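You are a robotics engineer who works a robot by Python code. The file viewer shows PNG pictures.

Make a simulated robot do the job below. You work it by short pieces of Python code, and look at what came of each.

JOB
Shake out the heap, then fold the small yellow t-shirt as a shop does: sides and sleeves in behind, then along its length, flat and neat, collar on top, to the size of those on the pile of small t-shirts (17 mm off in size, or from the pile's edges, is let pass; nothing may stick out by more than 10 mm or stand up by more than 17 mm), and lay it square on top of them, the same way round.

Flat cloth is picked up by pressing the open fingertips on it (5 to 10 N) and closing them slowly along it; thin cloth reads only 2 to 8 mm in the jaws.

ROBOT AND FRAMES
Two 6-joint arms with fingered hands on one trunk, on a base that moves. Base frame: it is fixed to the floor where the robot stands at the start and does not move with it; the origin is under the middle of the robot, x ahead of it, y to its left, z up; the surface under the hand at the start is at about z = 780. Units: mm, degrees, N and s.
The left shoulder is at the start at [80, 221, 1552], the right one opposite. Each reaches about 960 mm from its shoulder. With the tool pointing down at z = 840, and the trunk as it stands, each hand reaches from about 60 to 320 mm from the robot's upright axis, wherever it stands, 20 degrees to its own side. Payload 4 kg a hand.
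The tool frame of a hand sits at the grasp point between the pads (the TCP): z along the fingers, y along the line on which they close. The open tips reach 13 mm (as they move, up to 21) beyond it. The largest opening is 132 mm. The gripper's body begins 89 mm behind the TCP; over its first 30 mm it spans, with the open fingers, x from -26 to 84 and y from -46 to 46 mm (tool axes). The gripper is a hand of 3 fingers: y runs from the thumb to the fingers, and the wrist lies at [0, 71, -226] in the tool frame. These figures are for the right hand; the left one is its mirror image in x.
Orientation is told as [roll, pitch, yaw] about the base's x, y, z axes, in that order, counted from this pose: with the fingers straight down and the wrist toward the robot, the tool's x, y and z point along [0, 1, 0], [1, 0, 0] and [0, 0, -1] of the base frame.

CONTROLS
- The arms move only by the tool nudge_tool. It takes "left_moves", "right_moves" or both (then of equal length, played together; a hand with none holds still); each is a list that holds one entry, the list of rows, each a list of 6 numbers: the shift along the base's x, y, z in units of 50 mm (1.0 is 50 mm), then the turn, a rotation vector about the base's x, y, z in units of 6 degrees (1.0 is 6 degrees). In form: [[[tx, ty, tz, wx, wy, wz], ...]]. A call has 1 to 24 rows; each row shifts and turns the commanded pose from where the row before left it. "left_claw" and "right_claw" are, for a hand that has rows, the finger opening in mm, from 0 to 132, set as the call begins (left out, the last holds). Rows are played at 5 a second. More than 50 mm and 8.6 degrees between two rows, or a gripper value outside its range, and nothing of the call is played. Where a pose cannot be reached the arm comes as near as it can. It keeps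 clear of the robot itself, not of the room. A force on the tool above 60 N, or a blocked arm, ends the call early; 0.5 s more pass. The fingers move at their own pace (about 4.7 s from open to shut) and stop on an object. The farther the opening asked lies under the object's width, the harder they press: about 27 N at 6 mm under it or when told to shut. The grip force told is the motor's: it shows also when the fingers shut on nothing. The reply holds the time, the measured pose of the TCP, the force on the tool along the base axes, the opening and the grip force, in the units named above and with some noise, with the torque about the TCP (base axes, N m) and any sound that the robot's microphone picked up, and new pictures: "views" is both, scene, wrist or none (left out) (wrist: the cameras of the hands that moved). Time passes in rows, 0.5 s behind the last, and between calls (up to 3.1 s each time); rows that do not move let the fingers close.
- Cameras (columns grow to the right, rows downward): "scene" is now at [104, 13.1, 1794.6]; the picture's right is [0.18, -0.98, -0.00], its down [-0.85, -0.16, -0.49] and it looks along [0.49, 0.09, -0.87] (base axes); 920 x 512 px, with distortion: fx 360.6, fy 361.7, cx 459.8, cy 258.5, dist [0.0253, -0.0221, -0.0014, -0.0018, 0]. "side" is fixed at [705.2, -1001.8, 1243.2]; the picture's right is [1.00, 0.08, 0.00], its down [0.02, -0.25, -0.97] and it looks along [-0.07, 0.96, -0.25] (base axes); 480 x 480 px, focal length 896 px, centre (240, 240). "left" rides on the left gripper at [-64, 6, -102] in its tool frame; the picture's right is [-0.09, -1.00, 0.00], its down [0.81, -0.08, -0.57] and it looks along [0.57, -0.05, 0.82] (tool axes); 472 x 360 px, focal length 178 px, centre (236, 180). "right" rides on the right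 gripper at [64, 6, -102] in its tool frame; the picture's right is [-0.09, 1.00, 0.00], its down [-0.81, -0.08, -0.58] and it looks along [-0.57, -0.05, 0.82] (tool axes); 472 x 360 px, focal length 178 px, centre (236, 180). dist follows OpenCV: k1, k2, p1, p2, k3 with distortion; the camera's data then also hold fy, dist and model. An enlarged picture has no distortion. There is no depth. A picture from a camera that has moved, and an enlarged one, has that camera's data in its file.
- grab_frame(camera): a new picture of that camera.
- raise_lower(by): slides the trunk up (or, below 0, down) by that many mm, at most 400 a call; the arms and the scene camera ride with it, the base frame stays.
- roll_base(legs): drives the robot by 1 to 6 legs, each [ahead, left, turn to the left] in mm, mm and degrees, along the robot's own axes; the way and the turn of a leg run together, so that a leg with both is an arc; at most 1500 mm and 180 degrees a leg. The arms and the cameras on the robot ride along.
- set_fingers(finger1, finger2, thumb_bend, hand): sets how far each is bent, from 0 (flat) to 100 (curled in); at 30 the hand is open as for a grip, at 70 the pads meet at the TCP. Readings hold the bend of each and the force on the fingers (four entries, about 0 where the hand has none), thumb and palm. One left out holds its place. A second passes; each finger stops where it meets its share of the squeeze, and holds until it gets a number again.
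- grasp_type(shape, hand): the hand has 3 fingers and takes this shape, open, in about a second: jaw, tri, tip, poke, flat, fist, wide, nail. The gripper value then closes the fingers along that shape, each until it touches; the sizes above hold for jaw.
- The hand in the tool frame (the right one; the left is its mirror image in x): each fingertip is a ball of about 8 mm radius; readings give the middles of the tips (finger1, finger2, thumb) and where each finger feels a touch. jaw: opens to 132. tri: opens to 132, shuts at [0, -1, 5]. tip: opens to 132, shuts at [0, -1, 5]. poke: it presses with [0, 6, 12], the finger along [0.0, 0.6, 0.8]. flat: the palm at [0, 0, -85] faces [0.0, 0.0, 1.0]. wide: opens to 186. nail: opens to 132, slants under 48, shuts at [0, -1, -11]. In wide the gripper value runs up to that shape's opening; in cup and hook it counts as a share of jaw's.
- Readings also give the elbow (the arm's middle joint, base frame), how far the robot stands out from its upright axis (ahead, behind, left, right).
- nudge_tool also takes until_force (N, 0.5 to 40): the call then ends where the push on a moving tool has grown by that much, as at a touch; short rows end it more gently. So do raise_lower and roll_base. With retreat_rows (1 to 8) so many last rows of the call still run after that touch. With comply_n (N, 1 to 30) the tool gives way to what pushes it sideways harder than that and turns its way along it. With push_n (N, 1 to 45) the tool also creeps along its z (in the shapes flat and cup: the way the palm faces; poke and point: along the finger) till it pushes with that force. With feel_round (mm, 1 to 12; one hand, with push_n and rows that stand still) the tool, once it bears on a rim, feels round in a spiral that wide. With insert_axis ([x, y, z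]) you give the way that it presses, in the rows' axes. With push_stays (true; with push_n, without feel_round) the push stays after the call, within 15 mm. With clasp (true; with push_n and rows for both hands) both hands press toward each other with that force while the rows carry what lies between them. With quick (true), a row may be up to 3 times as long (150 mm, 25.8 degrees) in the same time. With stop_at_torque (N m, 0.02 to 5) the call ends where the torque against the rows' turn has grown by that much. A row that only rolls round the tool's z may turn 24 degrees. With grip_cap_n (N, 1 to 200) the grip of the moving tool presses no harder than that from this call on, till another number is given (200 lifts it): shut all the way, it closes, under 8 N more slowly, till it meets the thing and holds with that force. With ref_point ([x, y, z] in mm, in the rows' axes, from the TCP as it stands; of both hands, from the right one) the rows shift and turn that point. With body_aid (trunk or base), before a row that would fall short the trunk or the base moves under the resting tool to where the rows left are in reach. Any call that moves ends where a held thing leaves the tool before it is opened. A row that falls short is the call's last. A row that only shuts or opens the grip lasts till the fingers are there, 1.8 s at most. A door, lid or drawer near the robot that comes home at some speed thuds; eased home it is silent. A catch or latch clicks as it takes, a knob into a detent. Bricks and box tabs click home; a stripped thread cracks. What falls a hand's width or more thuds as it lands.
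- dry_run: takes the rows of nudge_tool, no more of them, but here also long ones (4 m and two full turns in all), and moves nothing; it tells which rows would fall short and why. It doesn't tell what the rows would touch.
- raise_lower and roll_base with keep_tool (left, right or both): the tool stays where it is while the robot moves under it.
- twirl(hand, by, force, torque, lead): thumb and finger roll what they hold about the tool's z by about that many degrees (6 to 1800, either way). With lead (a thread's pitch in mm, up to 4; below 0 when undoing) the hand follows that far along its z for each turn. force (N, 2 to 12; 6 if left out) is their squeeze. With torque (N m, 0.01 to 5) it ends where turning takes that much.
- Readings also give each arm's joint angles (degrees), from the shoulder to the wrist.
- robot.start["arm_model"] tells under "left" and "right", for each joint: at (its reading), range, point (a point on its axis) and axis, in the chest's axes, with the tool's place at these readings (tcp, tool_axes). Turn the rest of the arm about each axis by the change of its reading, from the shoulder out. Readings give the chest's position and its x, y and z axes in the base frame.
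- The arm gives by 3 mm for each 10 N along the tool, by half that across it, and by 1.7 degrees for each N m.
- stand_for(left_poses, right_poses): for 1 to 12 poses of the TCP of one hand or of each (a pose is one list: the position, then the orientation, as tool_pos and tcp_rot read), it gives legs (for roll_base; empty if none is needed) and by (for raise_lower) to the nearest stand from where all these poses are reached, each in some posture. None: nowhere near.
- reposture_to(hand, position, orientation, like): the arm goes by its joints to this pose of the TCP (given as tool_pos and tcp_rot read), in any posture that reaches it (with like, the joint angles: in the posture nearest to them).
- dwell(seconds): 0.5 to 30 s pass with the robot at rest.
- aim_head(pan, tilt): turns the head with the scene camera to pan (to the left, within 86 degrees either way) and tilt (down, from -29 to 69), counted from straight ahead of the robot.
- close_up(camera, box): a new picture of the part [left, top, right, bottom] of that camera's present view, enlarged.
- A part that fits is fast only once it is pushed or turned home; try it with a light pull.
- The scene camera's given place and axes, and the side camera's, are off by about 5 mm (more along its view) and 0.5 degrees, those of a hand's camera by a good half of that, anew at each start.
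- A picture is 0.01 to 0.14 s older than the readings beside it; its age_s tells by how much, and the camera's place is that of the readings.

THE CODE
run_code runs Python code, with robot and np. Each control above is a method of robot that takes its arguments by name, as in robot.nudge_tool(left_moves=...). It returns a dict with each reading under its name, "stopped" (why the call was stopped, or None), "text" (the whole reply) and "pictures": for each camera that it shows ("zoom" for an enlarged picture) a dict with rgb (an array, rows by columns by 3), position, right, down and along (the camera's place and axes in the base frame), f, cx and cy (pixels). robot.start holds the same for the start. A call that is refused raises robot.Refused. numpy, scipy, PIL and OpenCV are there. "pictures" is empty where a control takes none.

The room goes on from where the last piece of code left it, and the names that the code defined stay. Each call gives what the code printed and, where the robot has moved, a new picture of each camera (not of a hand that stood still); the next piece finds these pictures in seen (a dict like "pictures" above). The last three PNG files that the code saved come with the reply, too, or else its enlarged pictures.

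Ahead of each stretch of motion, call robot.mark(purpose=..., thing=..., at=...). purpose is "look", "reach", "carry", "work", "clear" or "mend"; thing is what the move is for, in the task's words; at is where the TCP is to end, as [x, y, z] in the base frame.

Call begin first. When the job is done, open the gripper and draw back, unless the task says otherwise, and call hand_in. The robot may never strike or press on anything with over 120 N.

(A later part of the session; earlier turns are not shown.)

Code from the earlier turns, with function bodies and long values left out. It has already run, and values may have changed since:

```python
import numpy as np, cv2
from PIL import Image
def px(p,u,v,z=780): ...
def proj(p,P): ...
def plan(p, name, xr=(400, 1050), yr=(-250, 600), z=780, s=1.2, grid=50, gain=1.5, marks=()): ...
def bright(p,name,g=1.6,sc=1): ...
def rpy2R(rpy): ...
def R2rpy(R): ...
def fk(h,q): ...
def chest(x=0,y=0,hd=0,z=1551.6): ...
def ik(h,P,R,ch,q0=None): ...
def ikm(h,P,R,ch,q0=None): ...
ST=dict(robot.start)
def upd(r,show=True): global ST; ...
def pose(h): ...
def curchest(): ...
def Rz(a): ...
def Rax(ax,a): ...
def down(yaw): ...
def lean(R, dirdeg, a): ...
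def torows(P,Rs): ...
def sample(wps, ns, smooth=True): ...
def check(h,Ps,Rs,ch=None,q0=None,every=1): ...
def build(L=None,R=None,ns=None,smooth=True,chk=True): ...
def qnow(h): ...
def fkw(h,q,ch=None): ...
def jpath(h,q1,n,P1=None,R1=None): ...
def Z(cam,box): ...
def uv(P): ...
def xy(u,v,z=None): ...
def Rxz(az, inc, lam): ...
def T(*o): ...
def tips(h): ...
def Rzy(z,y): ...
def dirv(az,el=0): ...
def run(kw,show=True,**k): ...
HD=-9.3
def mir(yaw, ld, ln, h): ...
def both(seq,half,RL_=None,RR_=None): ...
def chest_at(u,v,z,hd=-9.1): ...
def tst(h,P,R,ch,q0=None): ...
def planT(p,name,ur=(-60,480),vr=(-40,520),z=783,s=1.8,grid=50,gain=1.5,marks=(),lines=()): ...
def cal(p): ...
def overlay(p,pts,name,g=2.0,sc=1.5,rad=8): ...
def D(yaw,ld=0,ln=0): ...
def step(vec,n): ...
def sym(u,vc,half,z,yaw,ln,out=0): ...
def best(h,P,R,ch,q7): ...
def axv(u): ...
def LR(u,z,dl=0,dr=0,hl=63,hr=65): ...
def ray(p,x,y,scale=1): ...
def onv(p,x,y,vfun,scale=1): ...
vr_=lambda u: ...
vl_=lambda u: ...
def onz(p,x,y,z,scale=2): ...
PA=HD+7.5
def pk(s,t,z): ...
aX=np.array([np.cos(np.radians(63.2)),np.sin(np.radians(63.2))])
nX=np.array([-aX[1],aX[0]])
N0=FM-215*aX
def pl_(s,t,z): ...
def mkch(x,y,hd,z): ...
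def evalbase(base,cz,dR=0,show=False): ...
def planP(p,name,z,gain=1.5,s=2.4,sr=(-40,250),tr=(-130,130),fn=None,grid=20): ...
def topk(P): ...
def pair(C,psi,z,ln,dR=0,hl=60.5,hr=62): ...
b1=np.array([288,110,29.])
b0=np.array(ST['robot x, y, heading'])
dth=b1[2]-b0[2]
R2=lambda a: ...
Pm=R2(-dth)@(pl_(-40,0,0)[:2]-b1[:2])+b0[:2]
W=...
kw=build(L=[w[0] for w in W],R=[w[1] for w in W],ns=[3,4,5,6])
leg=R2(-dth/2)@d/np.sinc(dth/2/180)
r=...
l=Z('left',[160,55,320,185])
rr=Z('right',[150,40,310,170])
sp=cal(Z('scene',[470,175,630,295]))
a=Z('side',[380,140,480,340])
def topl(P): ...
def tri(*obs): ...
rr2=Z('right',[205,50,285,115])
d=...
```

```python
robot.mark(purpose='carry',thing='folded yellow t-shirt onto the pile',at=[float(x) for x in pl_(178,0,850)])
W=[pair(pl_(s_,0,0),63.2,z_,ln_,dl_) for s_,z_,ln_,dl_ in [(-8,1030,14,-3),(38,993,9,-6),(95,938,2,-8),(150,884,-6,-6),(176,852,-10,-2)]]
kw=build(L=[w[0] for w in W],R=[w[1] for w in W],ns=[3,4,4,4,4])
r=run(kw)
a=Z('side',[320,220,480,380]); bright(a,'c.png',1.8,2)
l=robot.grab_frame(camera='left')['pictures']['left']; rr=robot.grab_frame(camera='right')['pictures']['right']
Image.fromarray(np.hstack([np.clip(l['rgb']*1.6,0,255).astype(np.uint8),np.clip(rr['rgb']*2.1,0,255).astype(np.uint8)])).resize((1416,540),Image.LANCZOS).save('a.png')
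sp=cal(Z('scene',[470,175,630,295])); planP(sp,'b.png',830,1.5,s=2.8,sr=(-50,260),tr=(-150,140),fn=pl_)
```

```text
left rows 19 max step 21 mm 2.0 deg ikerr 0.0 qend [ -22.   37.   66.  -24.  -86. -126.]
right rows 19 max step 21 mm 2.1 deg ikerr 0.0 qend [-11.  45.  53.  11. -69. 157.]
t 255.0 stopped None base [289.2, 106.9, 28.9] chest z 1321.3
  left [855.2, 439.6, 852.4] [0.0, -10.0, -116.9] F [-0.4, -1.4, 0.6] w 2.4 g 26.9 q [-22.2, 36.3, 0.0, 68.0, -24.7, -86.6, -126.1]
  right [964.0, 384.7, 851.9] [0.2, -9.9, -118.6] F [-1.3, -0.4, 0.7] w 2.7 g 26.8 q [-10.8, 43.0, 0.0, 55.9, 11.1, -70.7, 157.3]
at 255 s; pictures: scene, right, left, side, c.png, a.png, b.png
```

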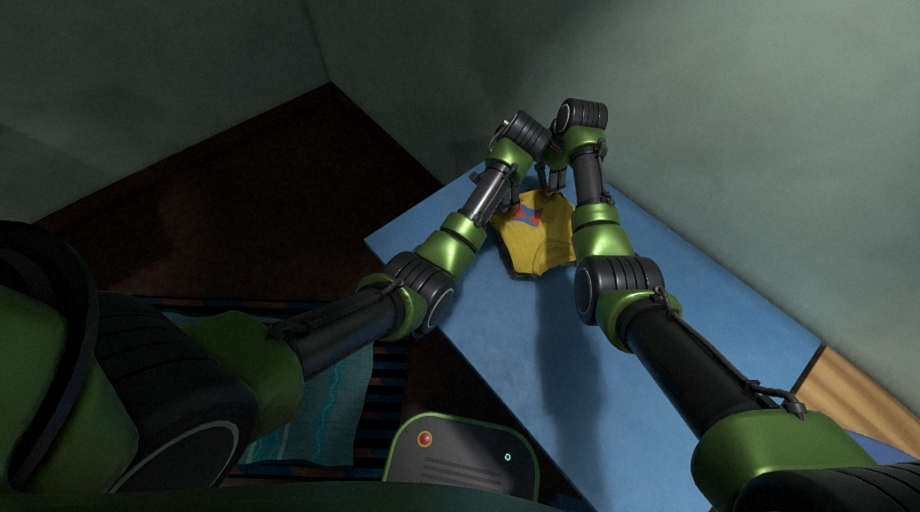

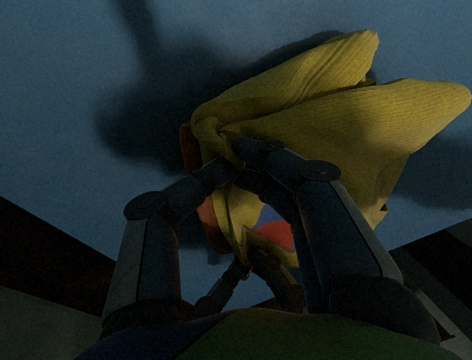

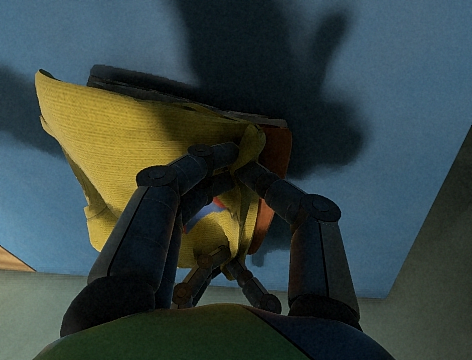

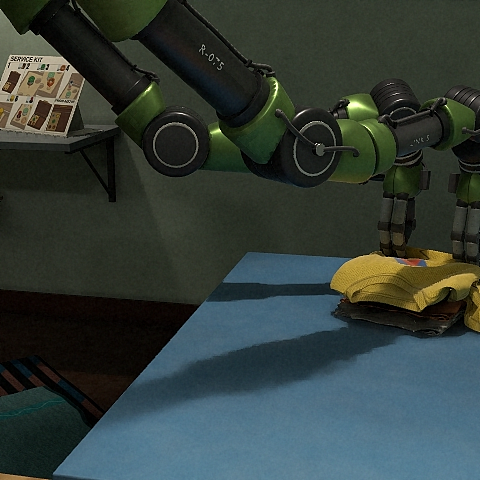

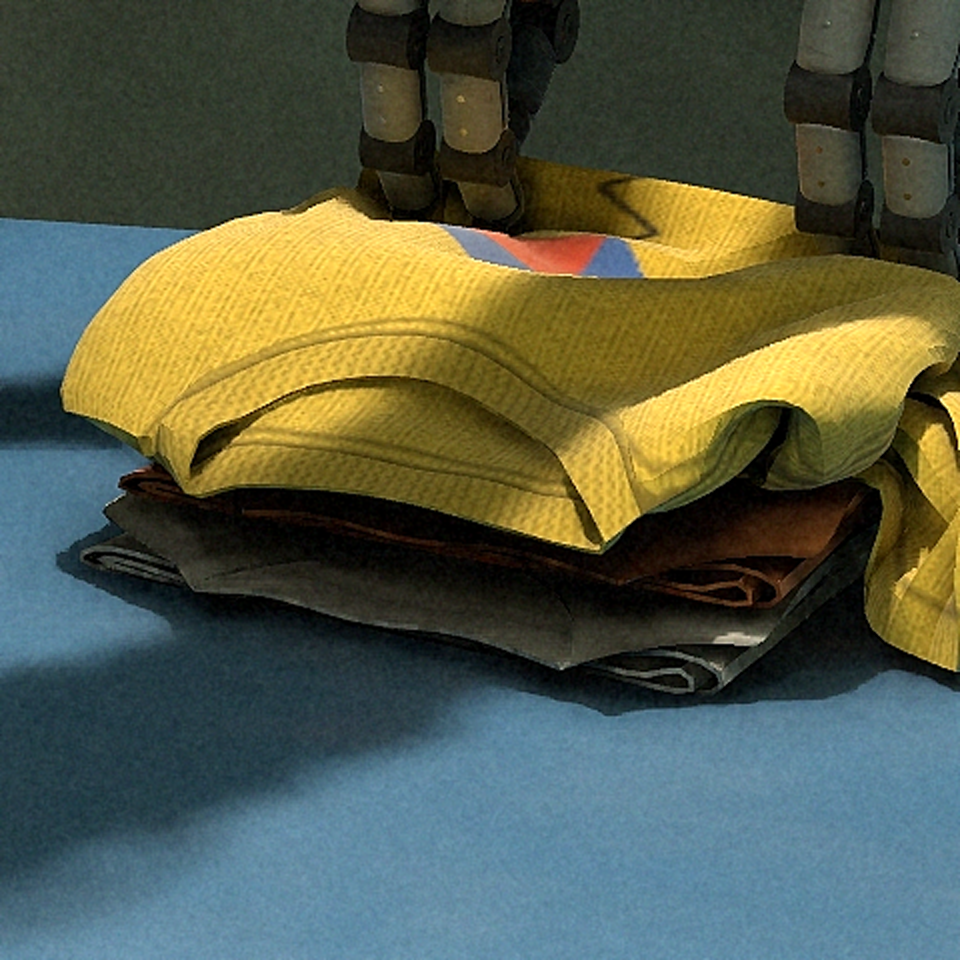

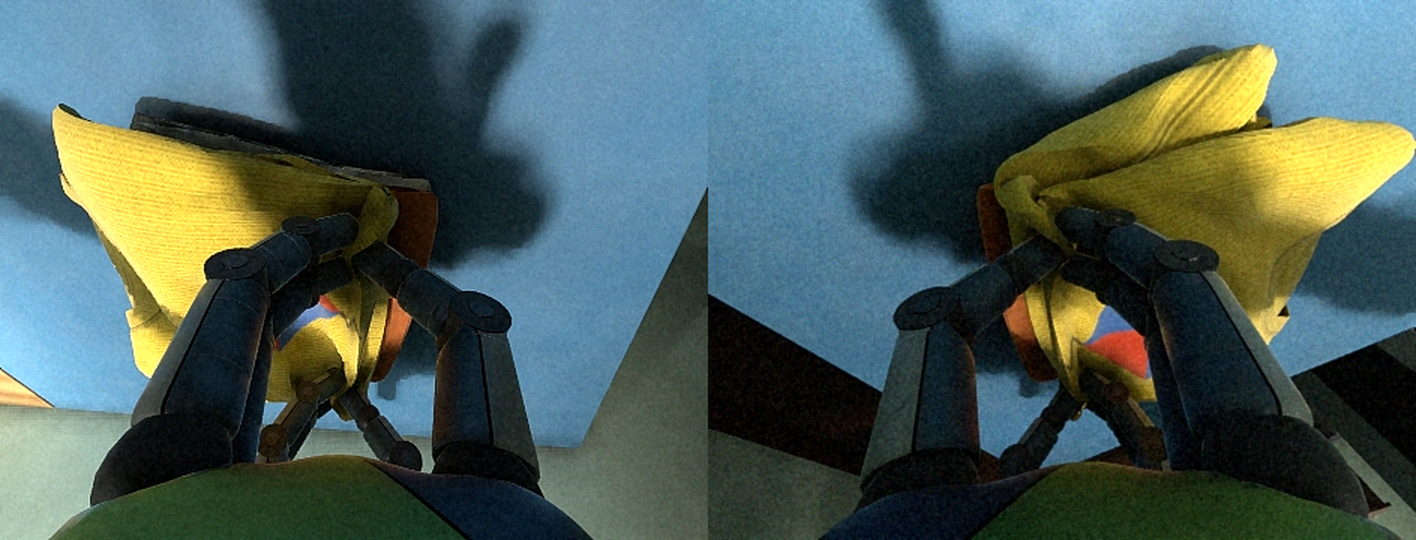

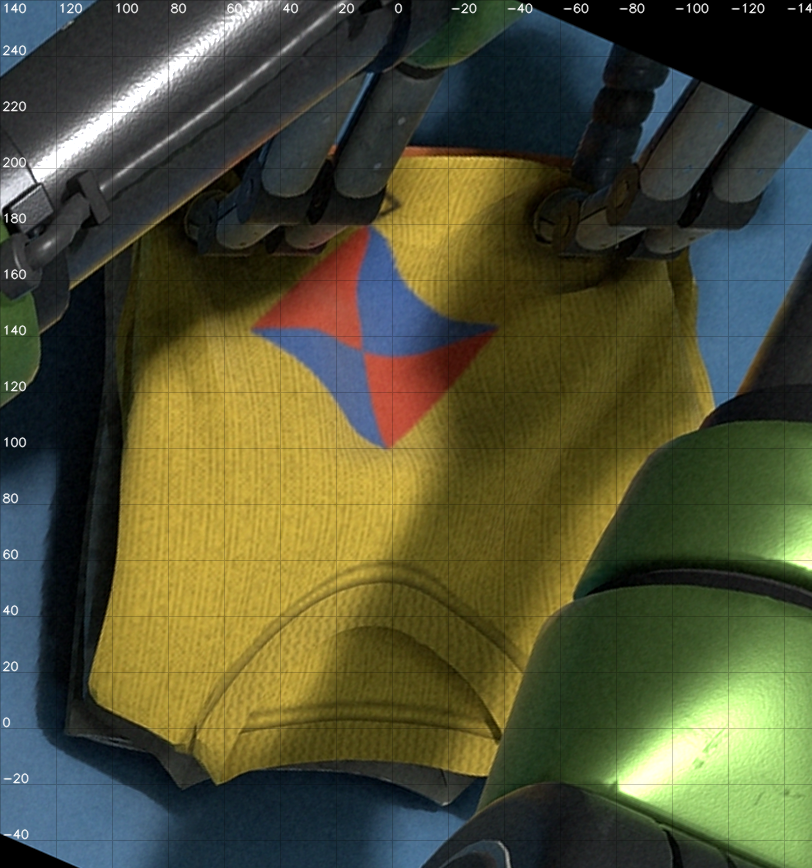

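```python
B2=(238,92,-9.3); print('robot uv',uv(np.array([238,92,0])))
VC=uv(np.array([238,92,0]))[1]-10
def tp(u,t,z): return xy(u,VC+t,z)
def dmin(P,ch,ln):
    for d in range(0,70,2):
        q,e,_=ik('right',P,lean(down(HD+180+d),HD+0.5*d,ln),ch,[-20,10,110,8,-70,165])
        if e<0.5: return d,np.round(q).astype(int).tolist()
    return None
for cz in (1321,1380,1430):
    ch=mkch(*B2,cz); print(cz)
    for u,z,ln in [(20,1035,14),(50,1010,12),(130,930,4),(240,820,-10),(290,812,13),(50,800,8),(250,960,0),(470,825,-8),(520,812,13),(500,800,-5)]:
        print('  ',u,z,'L',best('left',tp(u,62,z),D(180,0,ln),ch,-150),'R-',best('right',tp(u,-62,z),D(180,0,ln),ch,-150),'R+',dmin(tp(u,-62,z),ch,ln))
s=cal(robot.grab_frame(camera='scene')['pictures']['scene'])
for n,(x,y) in dict(farR=(823,346),farL=(530,131),nearL=(365,240)).items():
    o,d=ray(s,x,y); print(n,np.round(uv(o+d*(781-o[2])/d[2])))
```

```text
robot uv [-262.9  249.3]
1321
   20 1035 L ([-67, 2, 147, -61, -115, -157], 50.1) R- ([-65, 1, 147, -61, -115, -158], 60.0) R+ None
   50 1010 L ([-56, -1, 147, -47, -110, -155], 33.3) R- ([-54, -1, 147, -47, -111, -157], 42.4) R+ None
   130 930 L ([-36, -5, 137, -24, -95, -154], 0.0) R- ([-33, -6, 139, -22, -94, -156], 0.0) R+ (34, [-24, -8, 140, 6, -90, 172])
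   240 820 L ([-23, 9, 103, -11, -85, -159], 0.0) R- ([-21, 8, 104, -10, -85, -161], 0.0) R+ (28, [-17, 8, 104, 7, -83, 171])
   290 812 L ([-25, 3, 105, -23, -60, -152], 0.0) R- ([-23, 2, 106, -21, -59, -154], 0.0) R+ (24, [-17, 1, 107, 5, -55, 171])
   50 800 L ([-51, -25, 129, -37, -73, -128], 0.0) R- ([-48, -28, 131, -36, -71, -130], 0.0) R+ (40, [-32, -31, 133, 5, -55, 170])
   250 960 L ([-25, 15, 120, -16, -98, -163], 0.0) R- ([-22, 14, 121, -14, -98, -164], 0.0) R+ (30, [-17, 14, 122, 8, -96, 171])
   470 825 L ([-15, 46, 44, -9, -60, -162], 0.0) R- ([-14, 45, 47, -8, -61, -164], 0.0) R+ (20, [-12, 45, 47, 6, -60, 171])
   520 812 L ([-16, 40, 49, -20, -39, -154], 0.0) R- ([-14, 39, 51, -18, -40, -157], 0.0) R+ (18, [-12, 38, 53, 6, -38, 170])
   500 800 L ([-15, 56, 20, -12, -43, -159], 0.0) R- ([-13, 53, 26, -10, -46, -162], 0.0) R+ (18, [-12, 53, 27, 6, -46, 171])
1380
   20 1035 L ([-67, -12, 147, -54, -105, -142], 31.3) R- ([-65, -13, 147, -54, -104, -143], 40.5) R+ None
   50 1010 L ([-55, -15, 147, -42, -96, -143], 11.1) R- ([-53, -16, 147, -41, -96, -144], 19.8) R+ None
   130 930 L ([-36, -10, 131, -24, -84, -150], 0.0) R- ([-33, -12, 133, -22, -83, -152], 0.0) R+ (34, [-24, -13, 134, 7, -78, 170])
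   240 820 L ([-23, 8, 95, -12, -75, -157], 0.0) R- ([-21, 7, 96, -11, -75, -159], 0.0) R+ (28, [-17, 6, 97, 8, -74, 170])
   290 812 L ([-25, 2, 96, -26, -51, -147], 0.0) R- ([-23, 1, 97, -24, -50, -150], 0.0) R+ (24, [-17, 0, 98, 5, -46, 170])
   50 800 L ([-51, -26, 120, -39, -66, -121], 0.0) R- ([-48, -28, 121, -38, -63, -123], 0.0) R+ (40, [-32, -32, 123, 6, -45, 168])
   250 960 L ([-25, 10, 116, -15, -88, -160], 0.0) R- ([-22, 9, 117, -14, -88, -162], 0.0) R+ (28, [-17, 8, 117, 7, -87, 171])
   470 825 L ([-15, 52, 24, -11, -45, -159], 0.0) R- ([-14, 49, 29, -10, -47, -162], 0.0) R+ (18, [-12, 49, 30, 6, -47, 172])
   520 812 L ([-16, 44, 31, -29, -26, -143], 0.0) R- ([-14, 42, 34, -26, -27, -148], 0.0) R+ (16, [-12, 41, 36, 5, -25, 172])
   500 800 L ([-15, 55, 12, -16, -31, -154], 18.1) R- ([-13, 55, 12, -14, -31, -157], 15.2) R+ None
1430
   20 1035 L ([-64, -22, 147, -48, -93, -132], 7.0) R- ([-63, -24, 147, -48, -92, -132], 15.5) R+ None
   50 1010 L ([-54, -22, 144, -40, -86, -136], 0.0) R- ([-51, -25, 145, -38, -84, -138], 0.0) R+ (66, [-20, -27, 147, 31, -79, 137])
   130 930 L ([-36, -13, 125, -25, -76, -146], 0.0) R- ([-33, -15, 126, -23, -74, -148], 0.0) R+ (32, [-24, -16, 128, 5, -68, 172])
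   240 820 L ([-23, 7, 87, -12, -67, -155], 0.0) R- ([-21, 6, 89, -11, -67, -157], 0.0) R+ (26, [-18, 6, 89, 7, -65, 171])
   290 812 L ([-25, 2, 87, -30, -43, -142], 0.0) R- ([-23, 1, 88, -27, -42, -145], 0.0) R+ (24, [-17, 0, 90, 6, -37, 169])
   50 800 L ([-51, -25, 111, -42, -59, -115], 0.0) R- ([-48, -27, 112, -41, -57, -117], 0.0) R+ (38, [-33, -30, 114, 4, -37, 172])
   250 960 L ([-25, 7, 111, -16, -80, -158], 0.0) R- ([-22, 6, 112, -14, -80, -160], 0.0) R+ (28, [-17, 5, 112, 7, -78, 170])
   470 825 L ([-15, 53, 12, -15, -33, -155], 15.0) R- ([-14, 53, 12, -13, -33, -157], 12.1) R+ None
   520 812 L ([-16, 49, 12, -57, -14, -114], 15.4) R- ([-14, 49, 12, -54, -13, -118], 12.0) R+ None
   500 800 L ([-15, 51, 12, -19, -24, -150], 38.1) R- ([-13, 51, 12, -18, -24, -153], 35.2) R+ None
farR [594.  -6.]
farL [598. 879.]
nearL [-10. 880.]
at 255 s; pictures: none, as the robot has not moved
```

```python
B3=(225,85,-9); PA=HD+6
C0=xy(235,178,0)[:2]
eA=np.array([np.cos(np.radians(PA)),np.sin(np.radians(PA))]); eB=np.array([-eA[1],eA[0]])
def dmin(P,ch,ln):
    for d in range(0,70,2):
        q,e,_=ik('right',P,lean(down(PA+180+d),PA+0.5*d,ln),ch,[-20,10,110,8,-70,165])
        if e<0.5: return d,np.round(q).astype(int).tolist()
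    return None
ch=mkch(*B3,1321)
for s_,z,ln in [(235,1040,14),(220,1000,14),(120,905,14),(20,805,14),(-185,800,6),(-150,880,0),(0,950,-4),(170,825,-8),(215,812,13),(215,800,-8)]:
    print(s_,z,'L',best('left',pk(s_,62,z),lean(down(PA+180),PA,ln),ch,-150),'R+',dmin(pk(s_,-62,z),ch,ln))
b0=np.array(ST['robot x, y, heading']); b1=np.array(B3,float); dth=b1[2]-b0[2]
Pn=R2(dth)@(pl_(-10,0,0)[:2]-b0[:2])+b1[:2]; print(Pn,topk(np.r_[Pn,0]),63.2+dth)
Pq=R2(-dth)@(pk(235,0,0)[:2]-b1[:2])+b0[:2]; print(Pq,topl(np.r_[Pq,0]),PA-dth)
```

```text
235 1040 L ([-21, 42, 84, -22, -77, -158], 0.0) R+ (12, [-9, 40, 89, 6, -75, 172])
220 1000 L ([-22, 37, 86, -23, -74, -156], 0.0) R+ (12, [-9, 35, 90, 6, -72, 172])
120 905 L ([-28, 19, 99, -28, -71, -149], 0.0) R+ (12, [-10, 14, 105, 6, -66, 172])
20 805 L ([-36, 3, 103, -36, -65, -135], 0.0) R+ (12, [-11, -5, 111, 6, -53, 172])
-185 800 L ([-59, -13, 121, -41, -86, -120], 0.0) R+ (16, [-15, -33, 134, 5, -56, 172])
-150 880 L ([-50, -3, 127, -32, -97, -136], 0.0) R+ (18, [-13, -18, 140, 7, -83, 171])
0 950 L ([-32, 19, 113, -21, -101, -153], 0.0) R+ (18, [-10, 14, 121, 8, -99, 171])
170 825 L ([-21, 36, 63, -14, -70, -152], 0.0) R+ (12, [-10, 33, 68, 5, -70, 172])
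215 812 L ([-22, 30, 67, -29, -51, -143], 0.0) R+ (10, [-9, 26, 72, 6, -46, 171])
215 800 L ([-19, 46, 41, -15, -58, -151], 0.0) R+ (12, [-9, 43, 46, 6, -58, 170])
[ 733.1 -134.7] [ 19.6 -74.8   0. ] 25.300000000000004
[959.9 429.5] [214.9 -37.4   0. ] 34.599999999999994
at 255 s; pictures: none, as the robot has not moved
```

```python
robot.mark(purpose='mend',thing='yellow t-shirt back to the table to refold its open flap',at=[float(x) for x in pk(20,0,805)])
W=[pair(pl_(s_,t_,0),ps,z_,ln_,dl_) for s_,t_,ps,z_,ln_,dl_ in [(160,0,63.2,895,-3,-2),(140,0,63.2,965,6,0),(135,0,62,1035,12,2),(150,-10,48,1058,14,9),(170,-25,36,1058,14,15)]]
kw=build(L=[w[0] for w in W],R=[w[1] for w in W],ns=[3,4,4,4,4])
r=run(kw)
a=Z('side',[300,100,480,360]); bright(a,'a.png',1.6,2)
d=R2(-b0[2])@(b1[:2]-b0[:2]); leg=R2(-dth/2)@d/np.sinc(dth/2/180); print(leg,dth)
if r['stopped'] is None:
    r=upd(robot.roll_base(legs=[[float(leg[0]),float(leg[1]),float(dth)]]))
    print(r['text'][-120:]); print(topk(pose('left')[0]),topk(pose('right')[0]))
    l=robot.grab_frame(camera='left')['pictures']['left']; rr=robot.grab_frame(camera='right')['pictures']['right']
    Image.fromarray(np.hstack([np.clip(l['rgb']*1.6,0,255).astype(np.uint8),np.clip(rr['rgb']*2.1,0,255).astype(np.uint8)])).resize((1416,540),Image.LANCZOS).save('b.png')
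```

```text
left rows 19 max step 20 mm 3.5 deg ikerr 0.0 qend [ -26.   40.   93.  -26.  -84. -156.]
right rows 19 max step 20 mm 2.3 deg ikerr 0.0 qend [ -7.  36. 100.  11. -83. 168.]
t 259.6 stopped None base [289.2, 106.9, 28.9] chest z 1321.3
  left [892.6, 444.2, 1057.6] [0.0, 14.0, -144.0] F [0.0, -1.3, -1.1] w 2.0 g 27.0 q [-25.9, 39.1, 0.0, 94.2, -26.2, -84.6, -156.6]
  right [965.3, 344.7, 1058.2] [1.5, 13.6, -128.7] F [-0.4, 0.5, -0.7] w 2.7 g 27.3 q [-6.5, 35.8, 0.0, 101.0, 11.5, -84.0, 168.3]
[-68.3 -10.7] -37.9
t 262.8 stopped None base [218.9, 86.1, -9.0] chest z 1321.3
  left [906.8, -23.0, 1057.3] [0.0, 14.1, 178.1] F [-0.8, -0.8, -1.0] w 2.0 g 27.0 q [-25.9, 39.1, 0.0, 94.2, -26.3, -84.5, -156.5]
  right [902.7, -146.5, 1057.8] [1.8, 13.5, -167.1] F [0.3, 0.7, -0.3] w 2.6 g 26.8 q [-6.6, 35.8, 0.0, 101.0, 10.8, -83.9, 168.5]

chest axes: [[0.9878, -0.1556, -0.0038], [0.1556, 0.9878, 0.0001], [0.0037, -0.0006, 1.0]]
head pan, tilt: [10.6, 60.2]
[ 186.6   46.7 1057.3] [ 189.7  -76.8 1057.8]
at 263 s; pictures: scene, right, left, side, a.png, b.png
```

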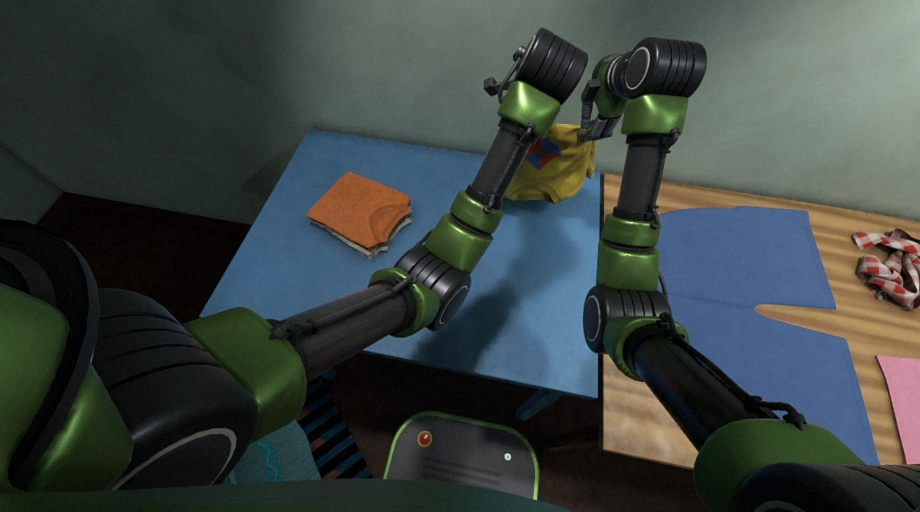

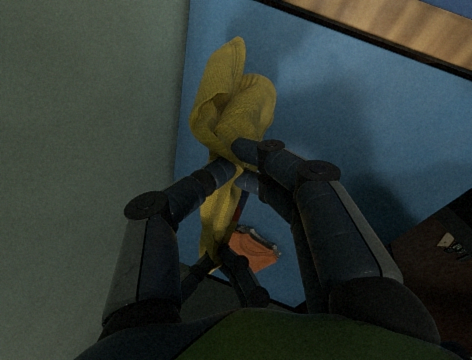

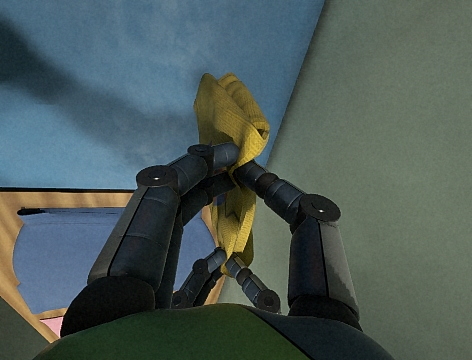

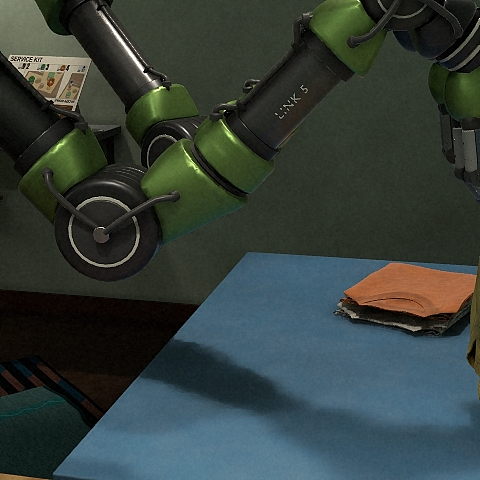

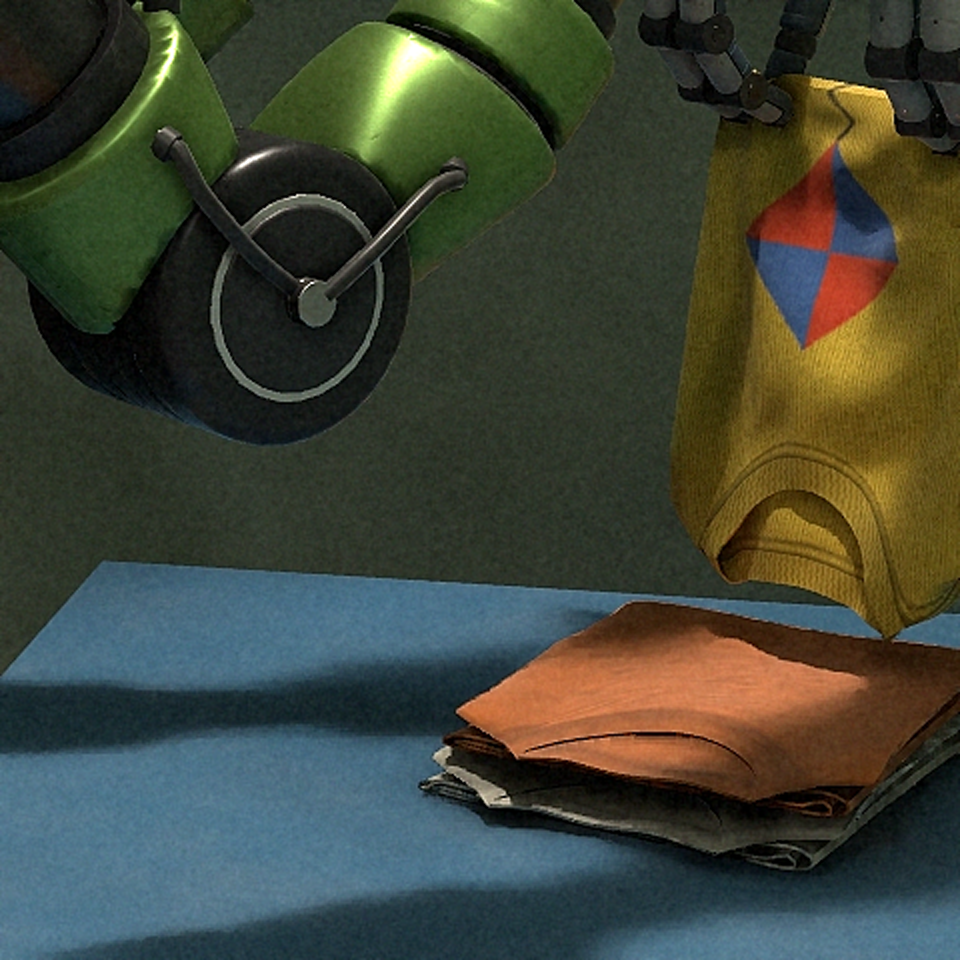

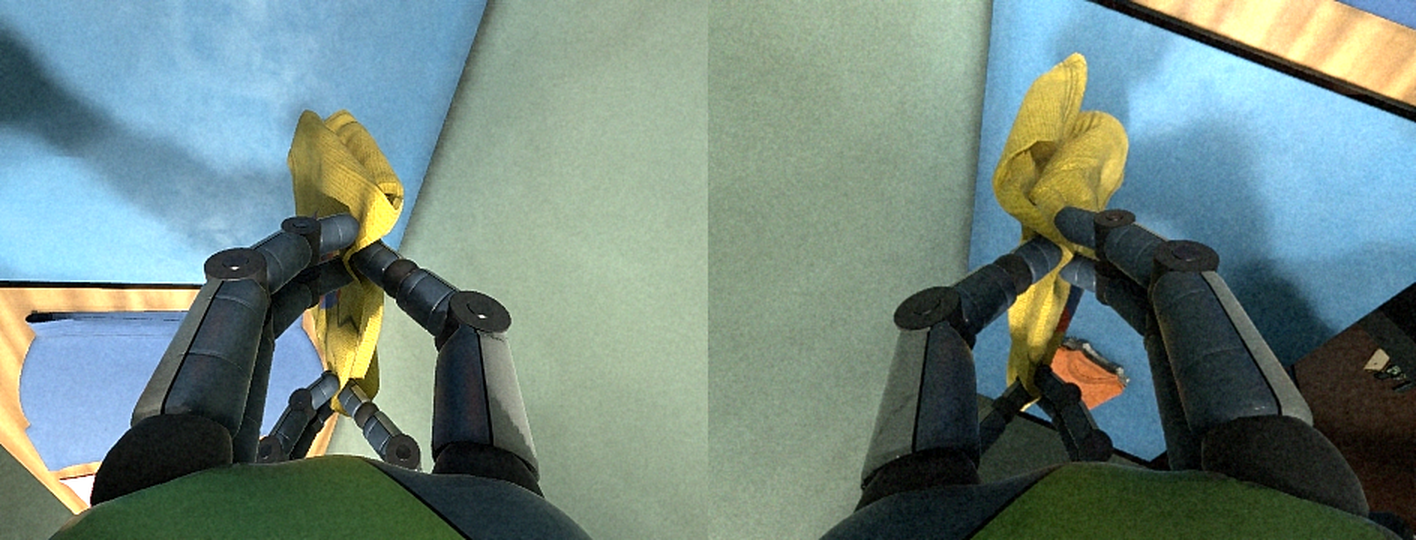

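```python
W=[pair(pk(s_,t_,0),PA,z_,ln_,dl_) for s_,t_,z_,ln_,dl_ in [(218,-4,1035,14,14),(222,0,1008,14,14),(192,0,975,14,14),(128,0,915,15,15),(62,0,850,17,15),(20,0,808,20,15)]]
kw=build(L=[w[0] for w in W],R=[w[1] for w in W],ns=[3,2,3,5,5,4])
r=run(kw)
a=Z('side',[280,300,480,480]); bright(a,'a.png',1.6,2)
l=robot.grab_frame(camera='left')['pictures']['left']; rr=robot.grab_frame(camera='right')['pictures']['right']
Image.fromarray(np.hstack([np.clip(l['rgb']*1.6,0,255).astype(np.uint8),np.clip(rr['rgb']*2.1,0,255).astype(np.uint8)])).resize((1416,540),Image.LANCZOS).save('b.png')
sq=cal(Z('scene',[450,170,630,320])); planP(sq,'c.png',797,1.3,s=2.6,sr=(-40,270),tr=(-170,140))
```

```text
left rows 22 max step 19 mm 0.8 deg ikerr 0.0 qend [ -38.    1.  103.  -43.  -61. -130.]
right rows 22 max step 19 mm 0.8 deg ikerr 0.0 qend [-10.  -8. 113.  11. -46. 165.]
t 269.4 stopped None base [218.8, 86.1, -8.9] chest z 1321.3
  left [740.8, 0.9, 808.5] [0.0, 20.0, 176.7] F [-0.3, -1.1, -0.2] w 2.0 g 26.8 q [-38.3, 0.9, 0.0, 103.8, -43.2, -61.5, -130.2]
  right [733.3, -121.7, 808.6] [2.7, 19.8, -167.6] F [0.6, 0.2, -0.3] w 2.6 g 27.1 q [-9.5, -8.3, 0.0, 113.4, 11.3, -46.1, 164.4]
at 270 s; pictures: scene, right, left, side, a.png, b.png, c.png
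```

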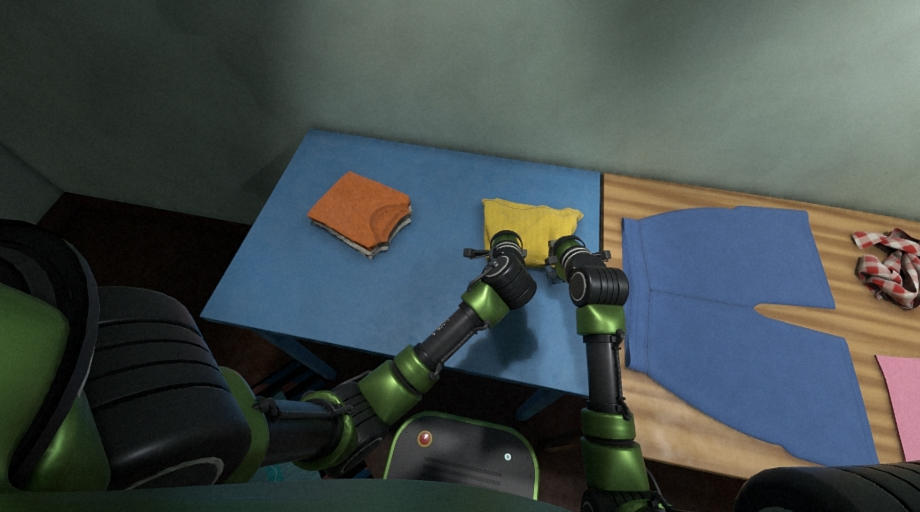

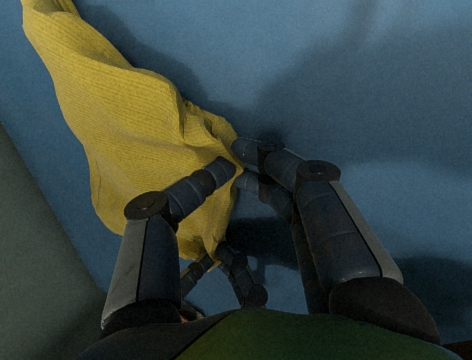

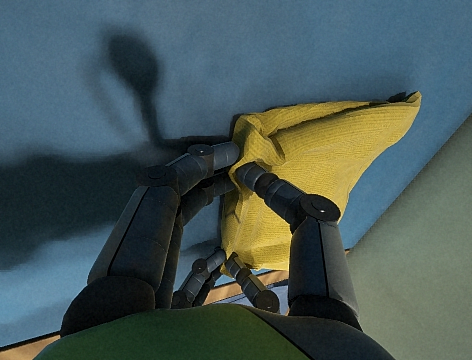

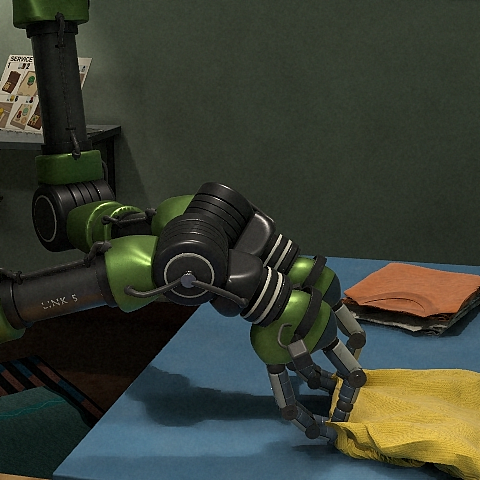

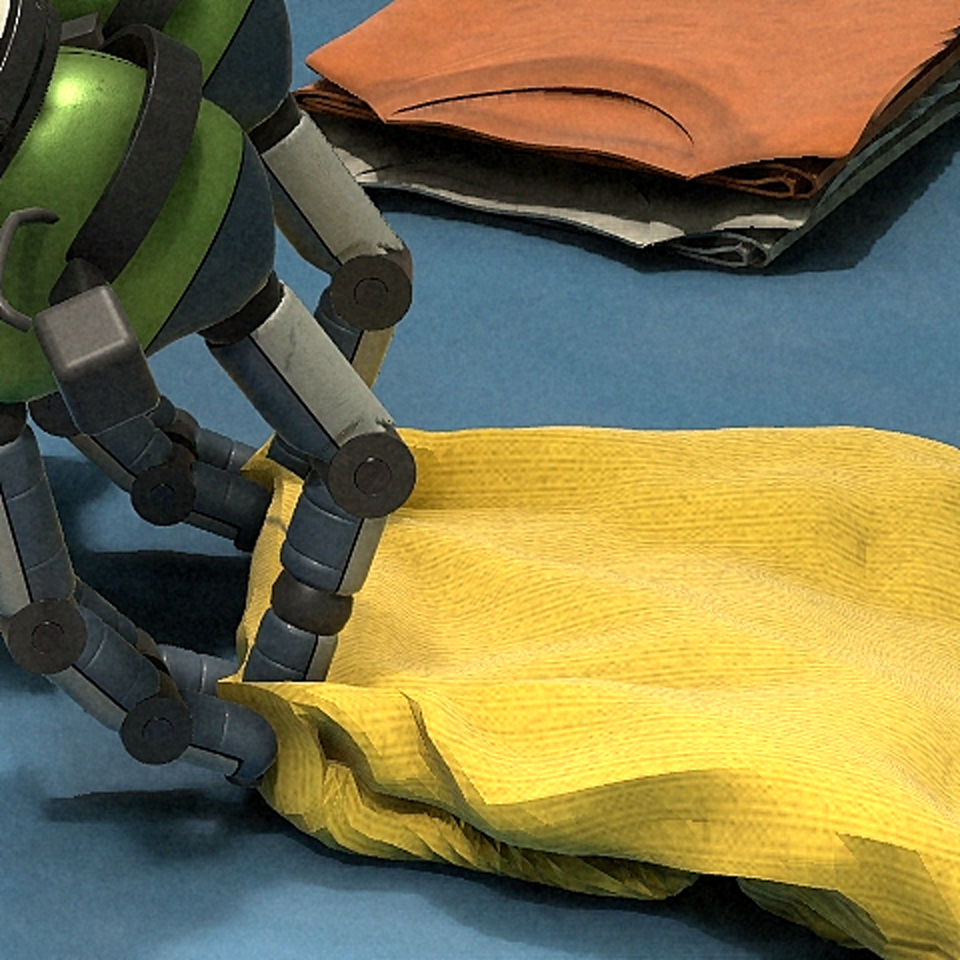

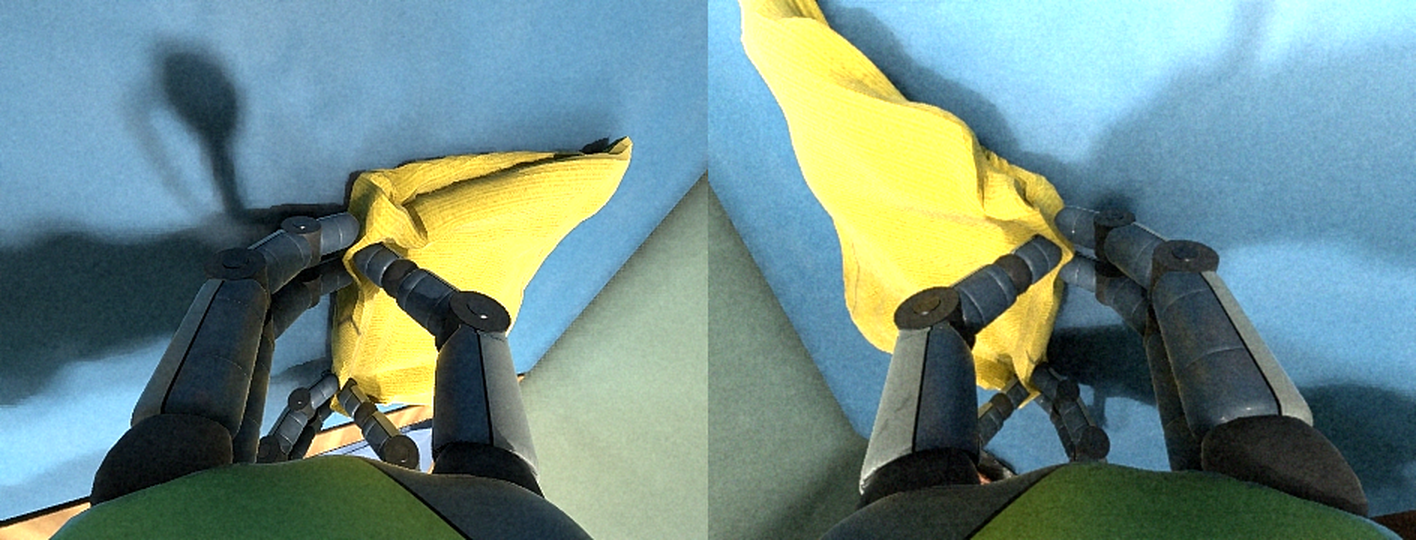

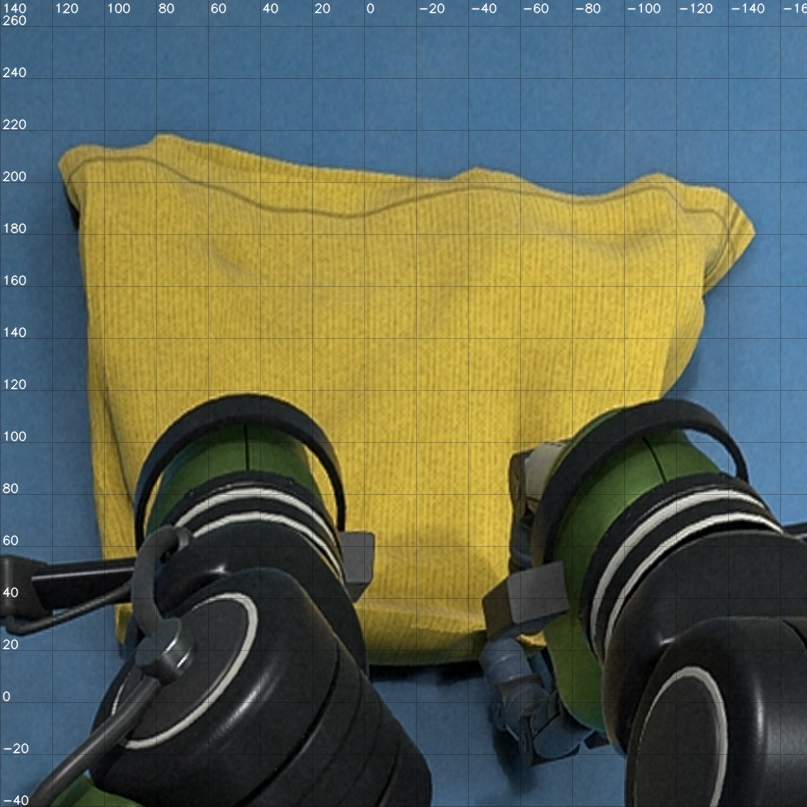

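```python
print(ST['clock'],topk(pose('left')[0]),topk(pose('right')[0]))
robot.mark(purpose='clear',thing='fold of the yellow t-shirt',at=[float(x) for x in pk(10,60,860)])
pl,Rl=pose('left'); pr,Rr=pose('right')
kw=build(L=[(pl+np.r_[-6*eA,2],Rl)],R=[(pr+np.r_[-6*eA,2],Rr)],ns=[5])
r=run(kw,left_claw=34,right_claw=34)
robot.mark(purpose='reach',thing='hem corners of the yellow t-shirt',at=[float(x) for x in pk(195,110,800)])
Lw=[(pk(10,62,850),lean(down(PA+180),PA,14)),(pk(90,95,885),lean(down(PA+190),PA,8)),(pk(185,122,875),lean(down(PA+205),PA,4))]
Rw=[(pk(10,-63,850),lean(down(PA+195),PA,14)),(pk(90,-105,885),lean(down(PA+200),PA,8)),(pk(175,-145,875),lean(down(PA+205),PA,4))]
kw=build(L=Lw,R=Rw,ns=[3,4,4])
r=run(kw)
l=Z('left',[100,30,400,260]); rr=Z('right',[70,30,370,260])
bright(l,'a.png',1.5,2); bright(rr,'b.png',1.7,2)
sq=cal(Z('scene',[450,170,630,320])); planP(sq,'c.png',795,1.3,s=2.6,sr=(-40,270),tr=(-170,140))
```

```text
269.4 [ 19.5  61.  808.5] [ 19.1 -61.8 808.6]
left rows 5 max step 1 mm 0.0 deg ikerr 0.0 qend [ -38.    1.  104.  -43.  -62. -130.]
right rows 5 max step 1 mm 0.0 deg ikerr 0.0 qend [-10.  -8. 114.  11. -46. 164.]
t 271.2 stopped None base [218.8, 86.1, -8.9] chest z 1321.3
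  left [734.3, 1.2, 810.2] [0.0, 20.0, 176.7] F [-0.4, -0.2, -0.5] w 35.9 g 0.0 q [-38.9, 0.2, 0.0, 104.9, -43.4, -62.2, -130.0]
  right [727.3, -121.2, 810.3] [2.7, 19.8, -167.6] F [0.3, -0.2, -0.4] w 35.9 g 0.1 q [-9.7, -9.1, 0.0, 114.5, 11.1, -46.3, 164.6]
left rows 11 max step 30 mm 3.9 deg ikerr 0.0 qend [ -19.   31.   78.  -31.  -78. -132.]
right rows 11 max step 31 mm 2.1 deg ikerr 0.0 qend [  1.  29.  81.  21. -72. 148.]
t 273.9 stopped None base [218.8, 86.1, -8.9] chest z 1321.3
  left [909.2, 52.0, 875.2] [1.8, 3.5, -158.1] F [-1.2, 0.1, -0.5] w 35.9 g 0.2 q [-19.3, 30.2, 0.0, 79.9, -31.5, -79.3, -131.9]
  right [883.9, -214.3, 874.8] [1.8, 3.7, -158.4] F [-0.3, -0.1, 0.0] w 35.9 g 0.0 q [1.0, 27.7, 0.0, 83.9, 20.9, -72.7, 148.6]
at 274 s; pictures: scene, right, left, side, a.png, b.png, c.png
```

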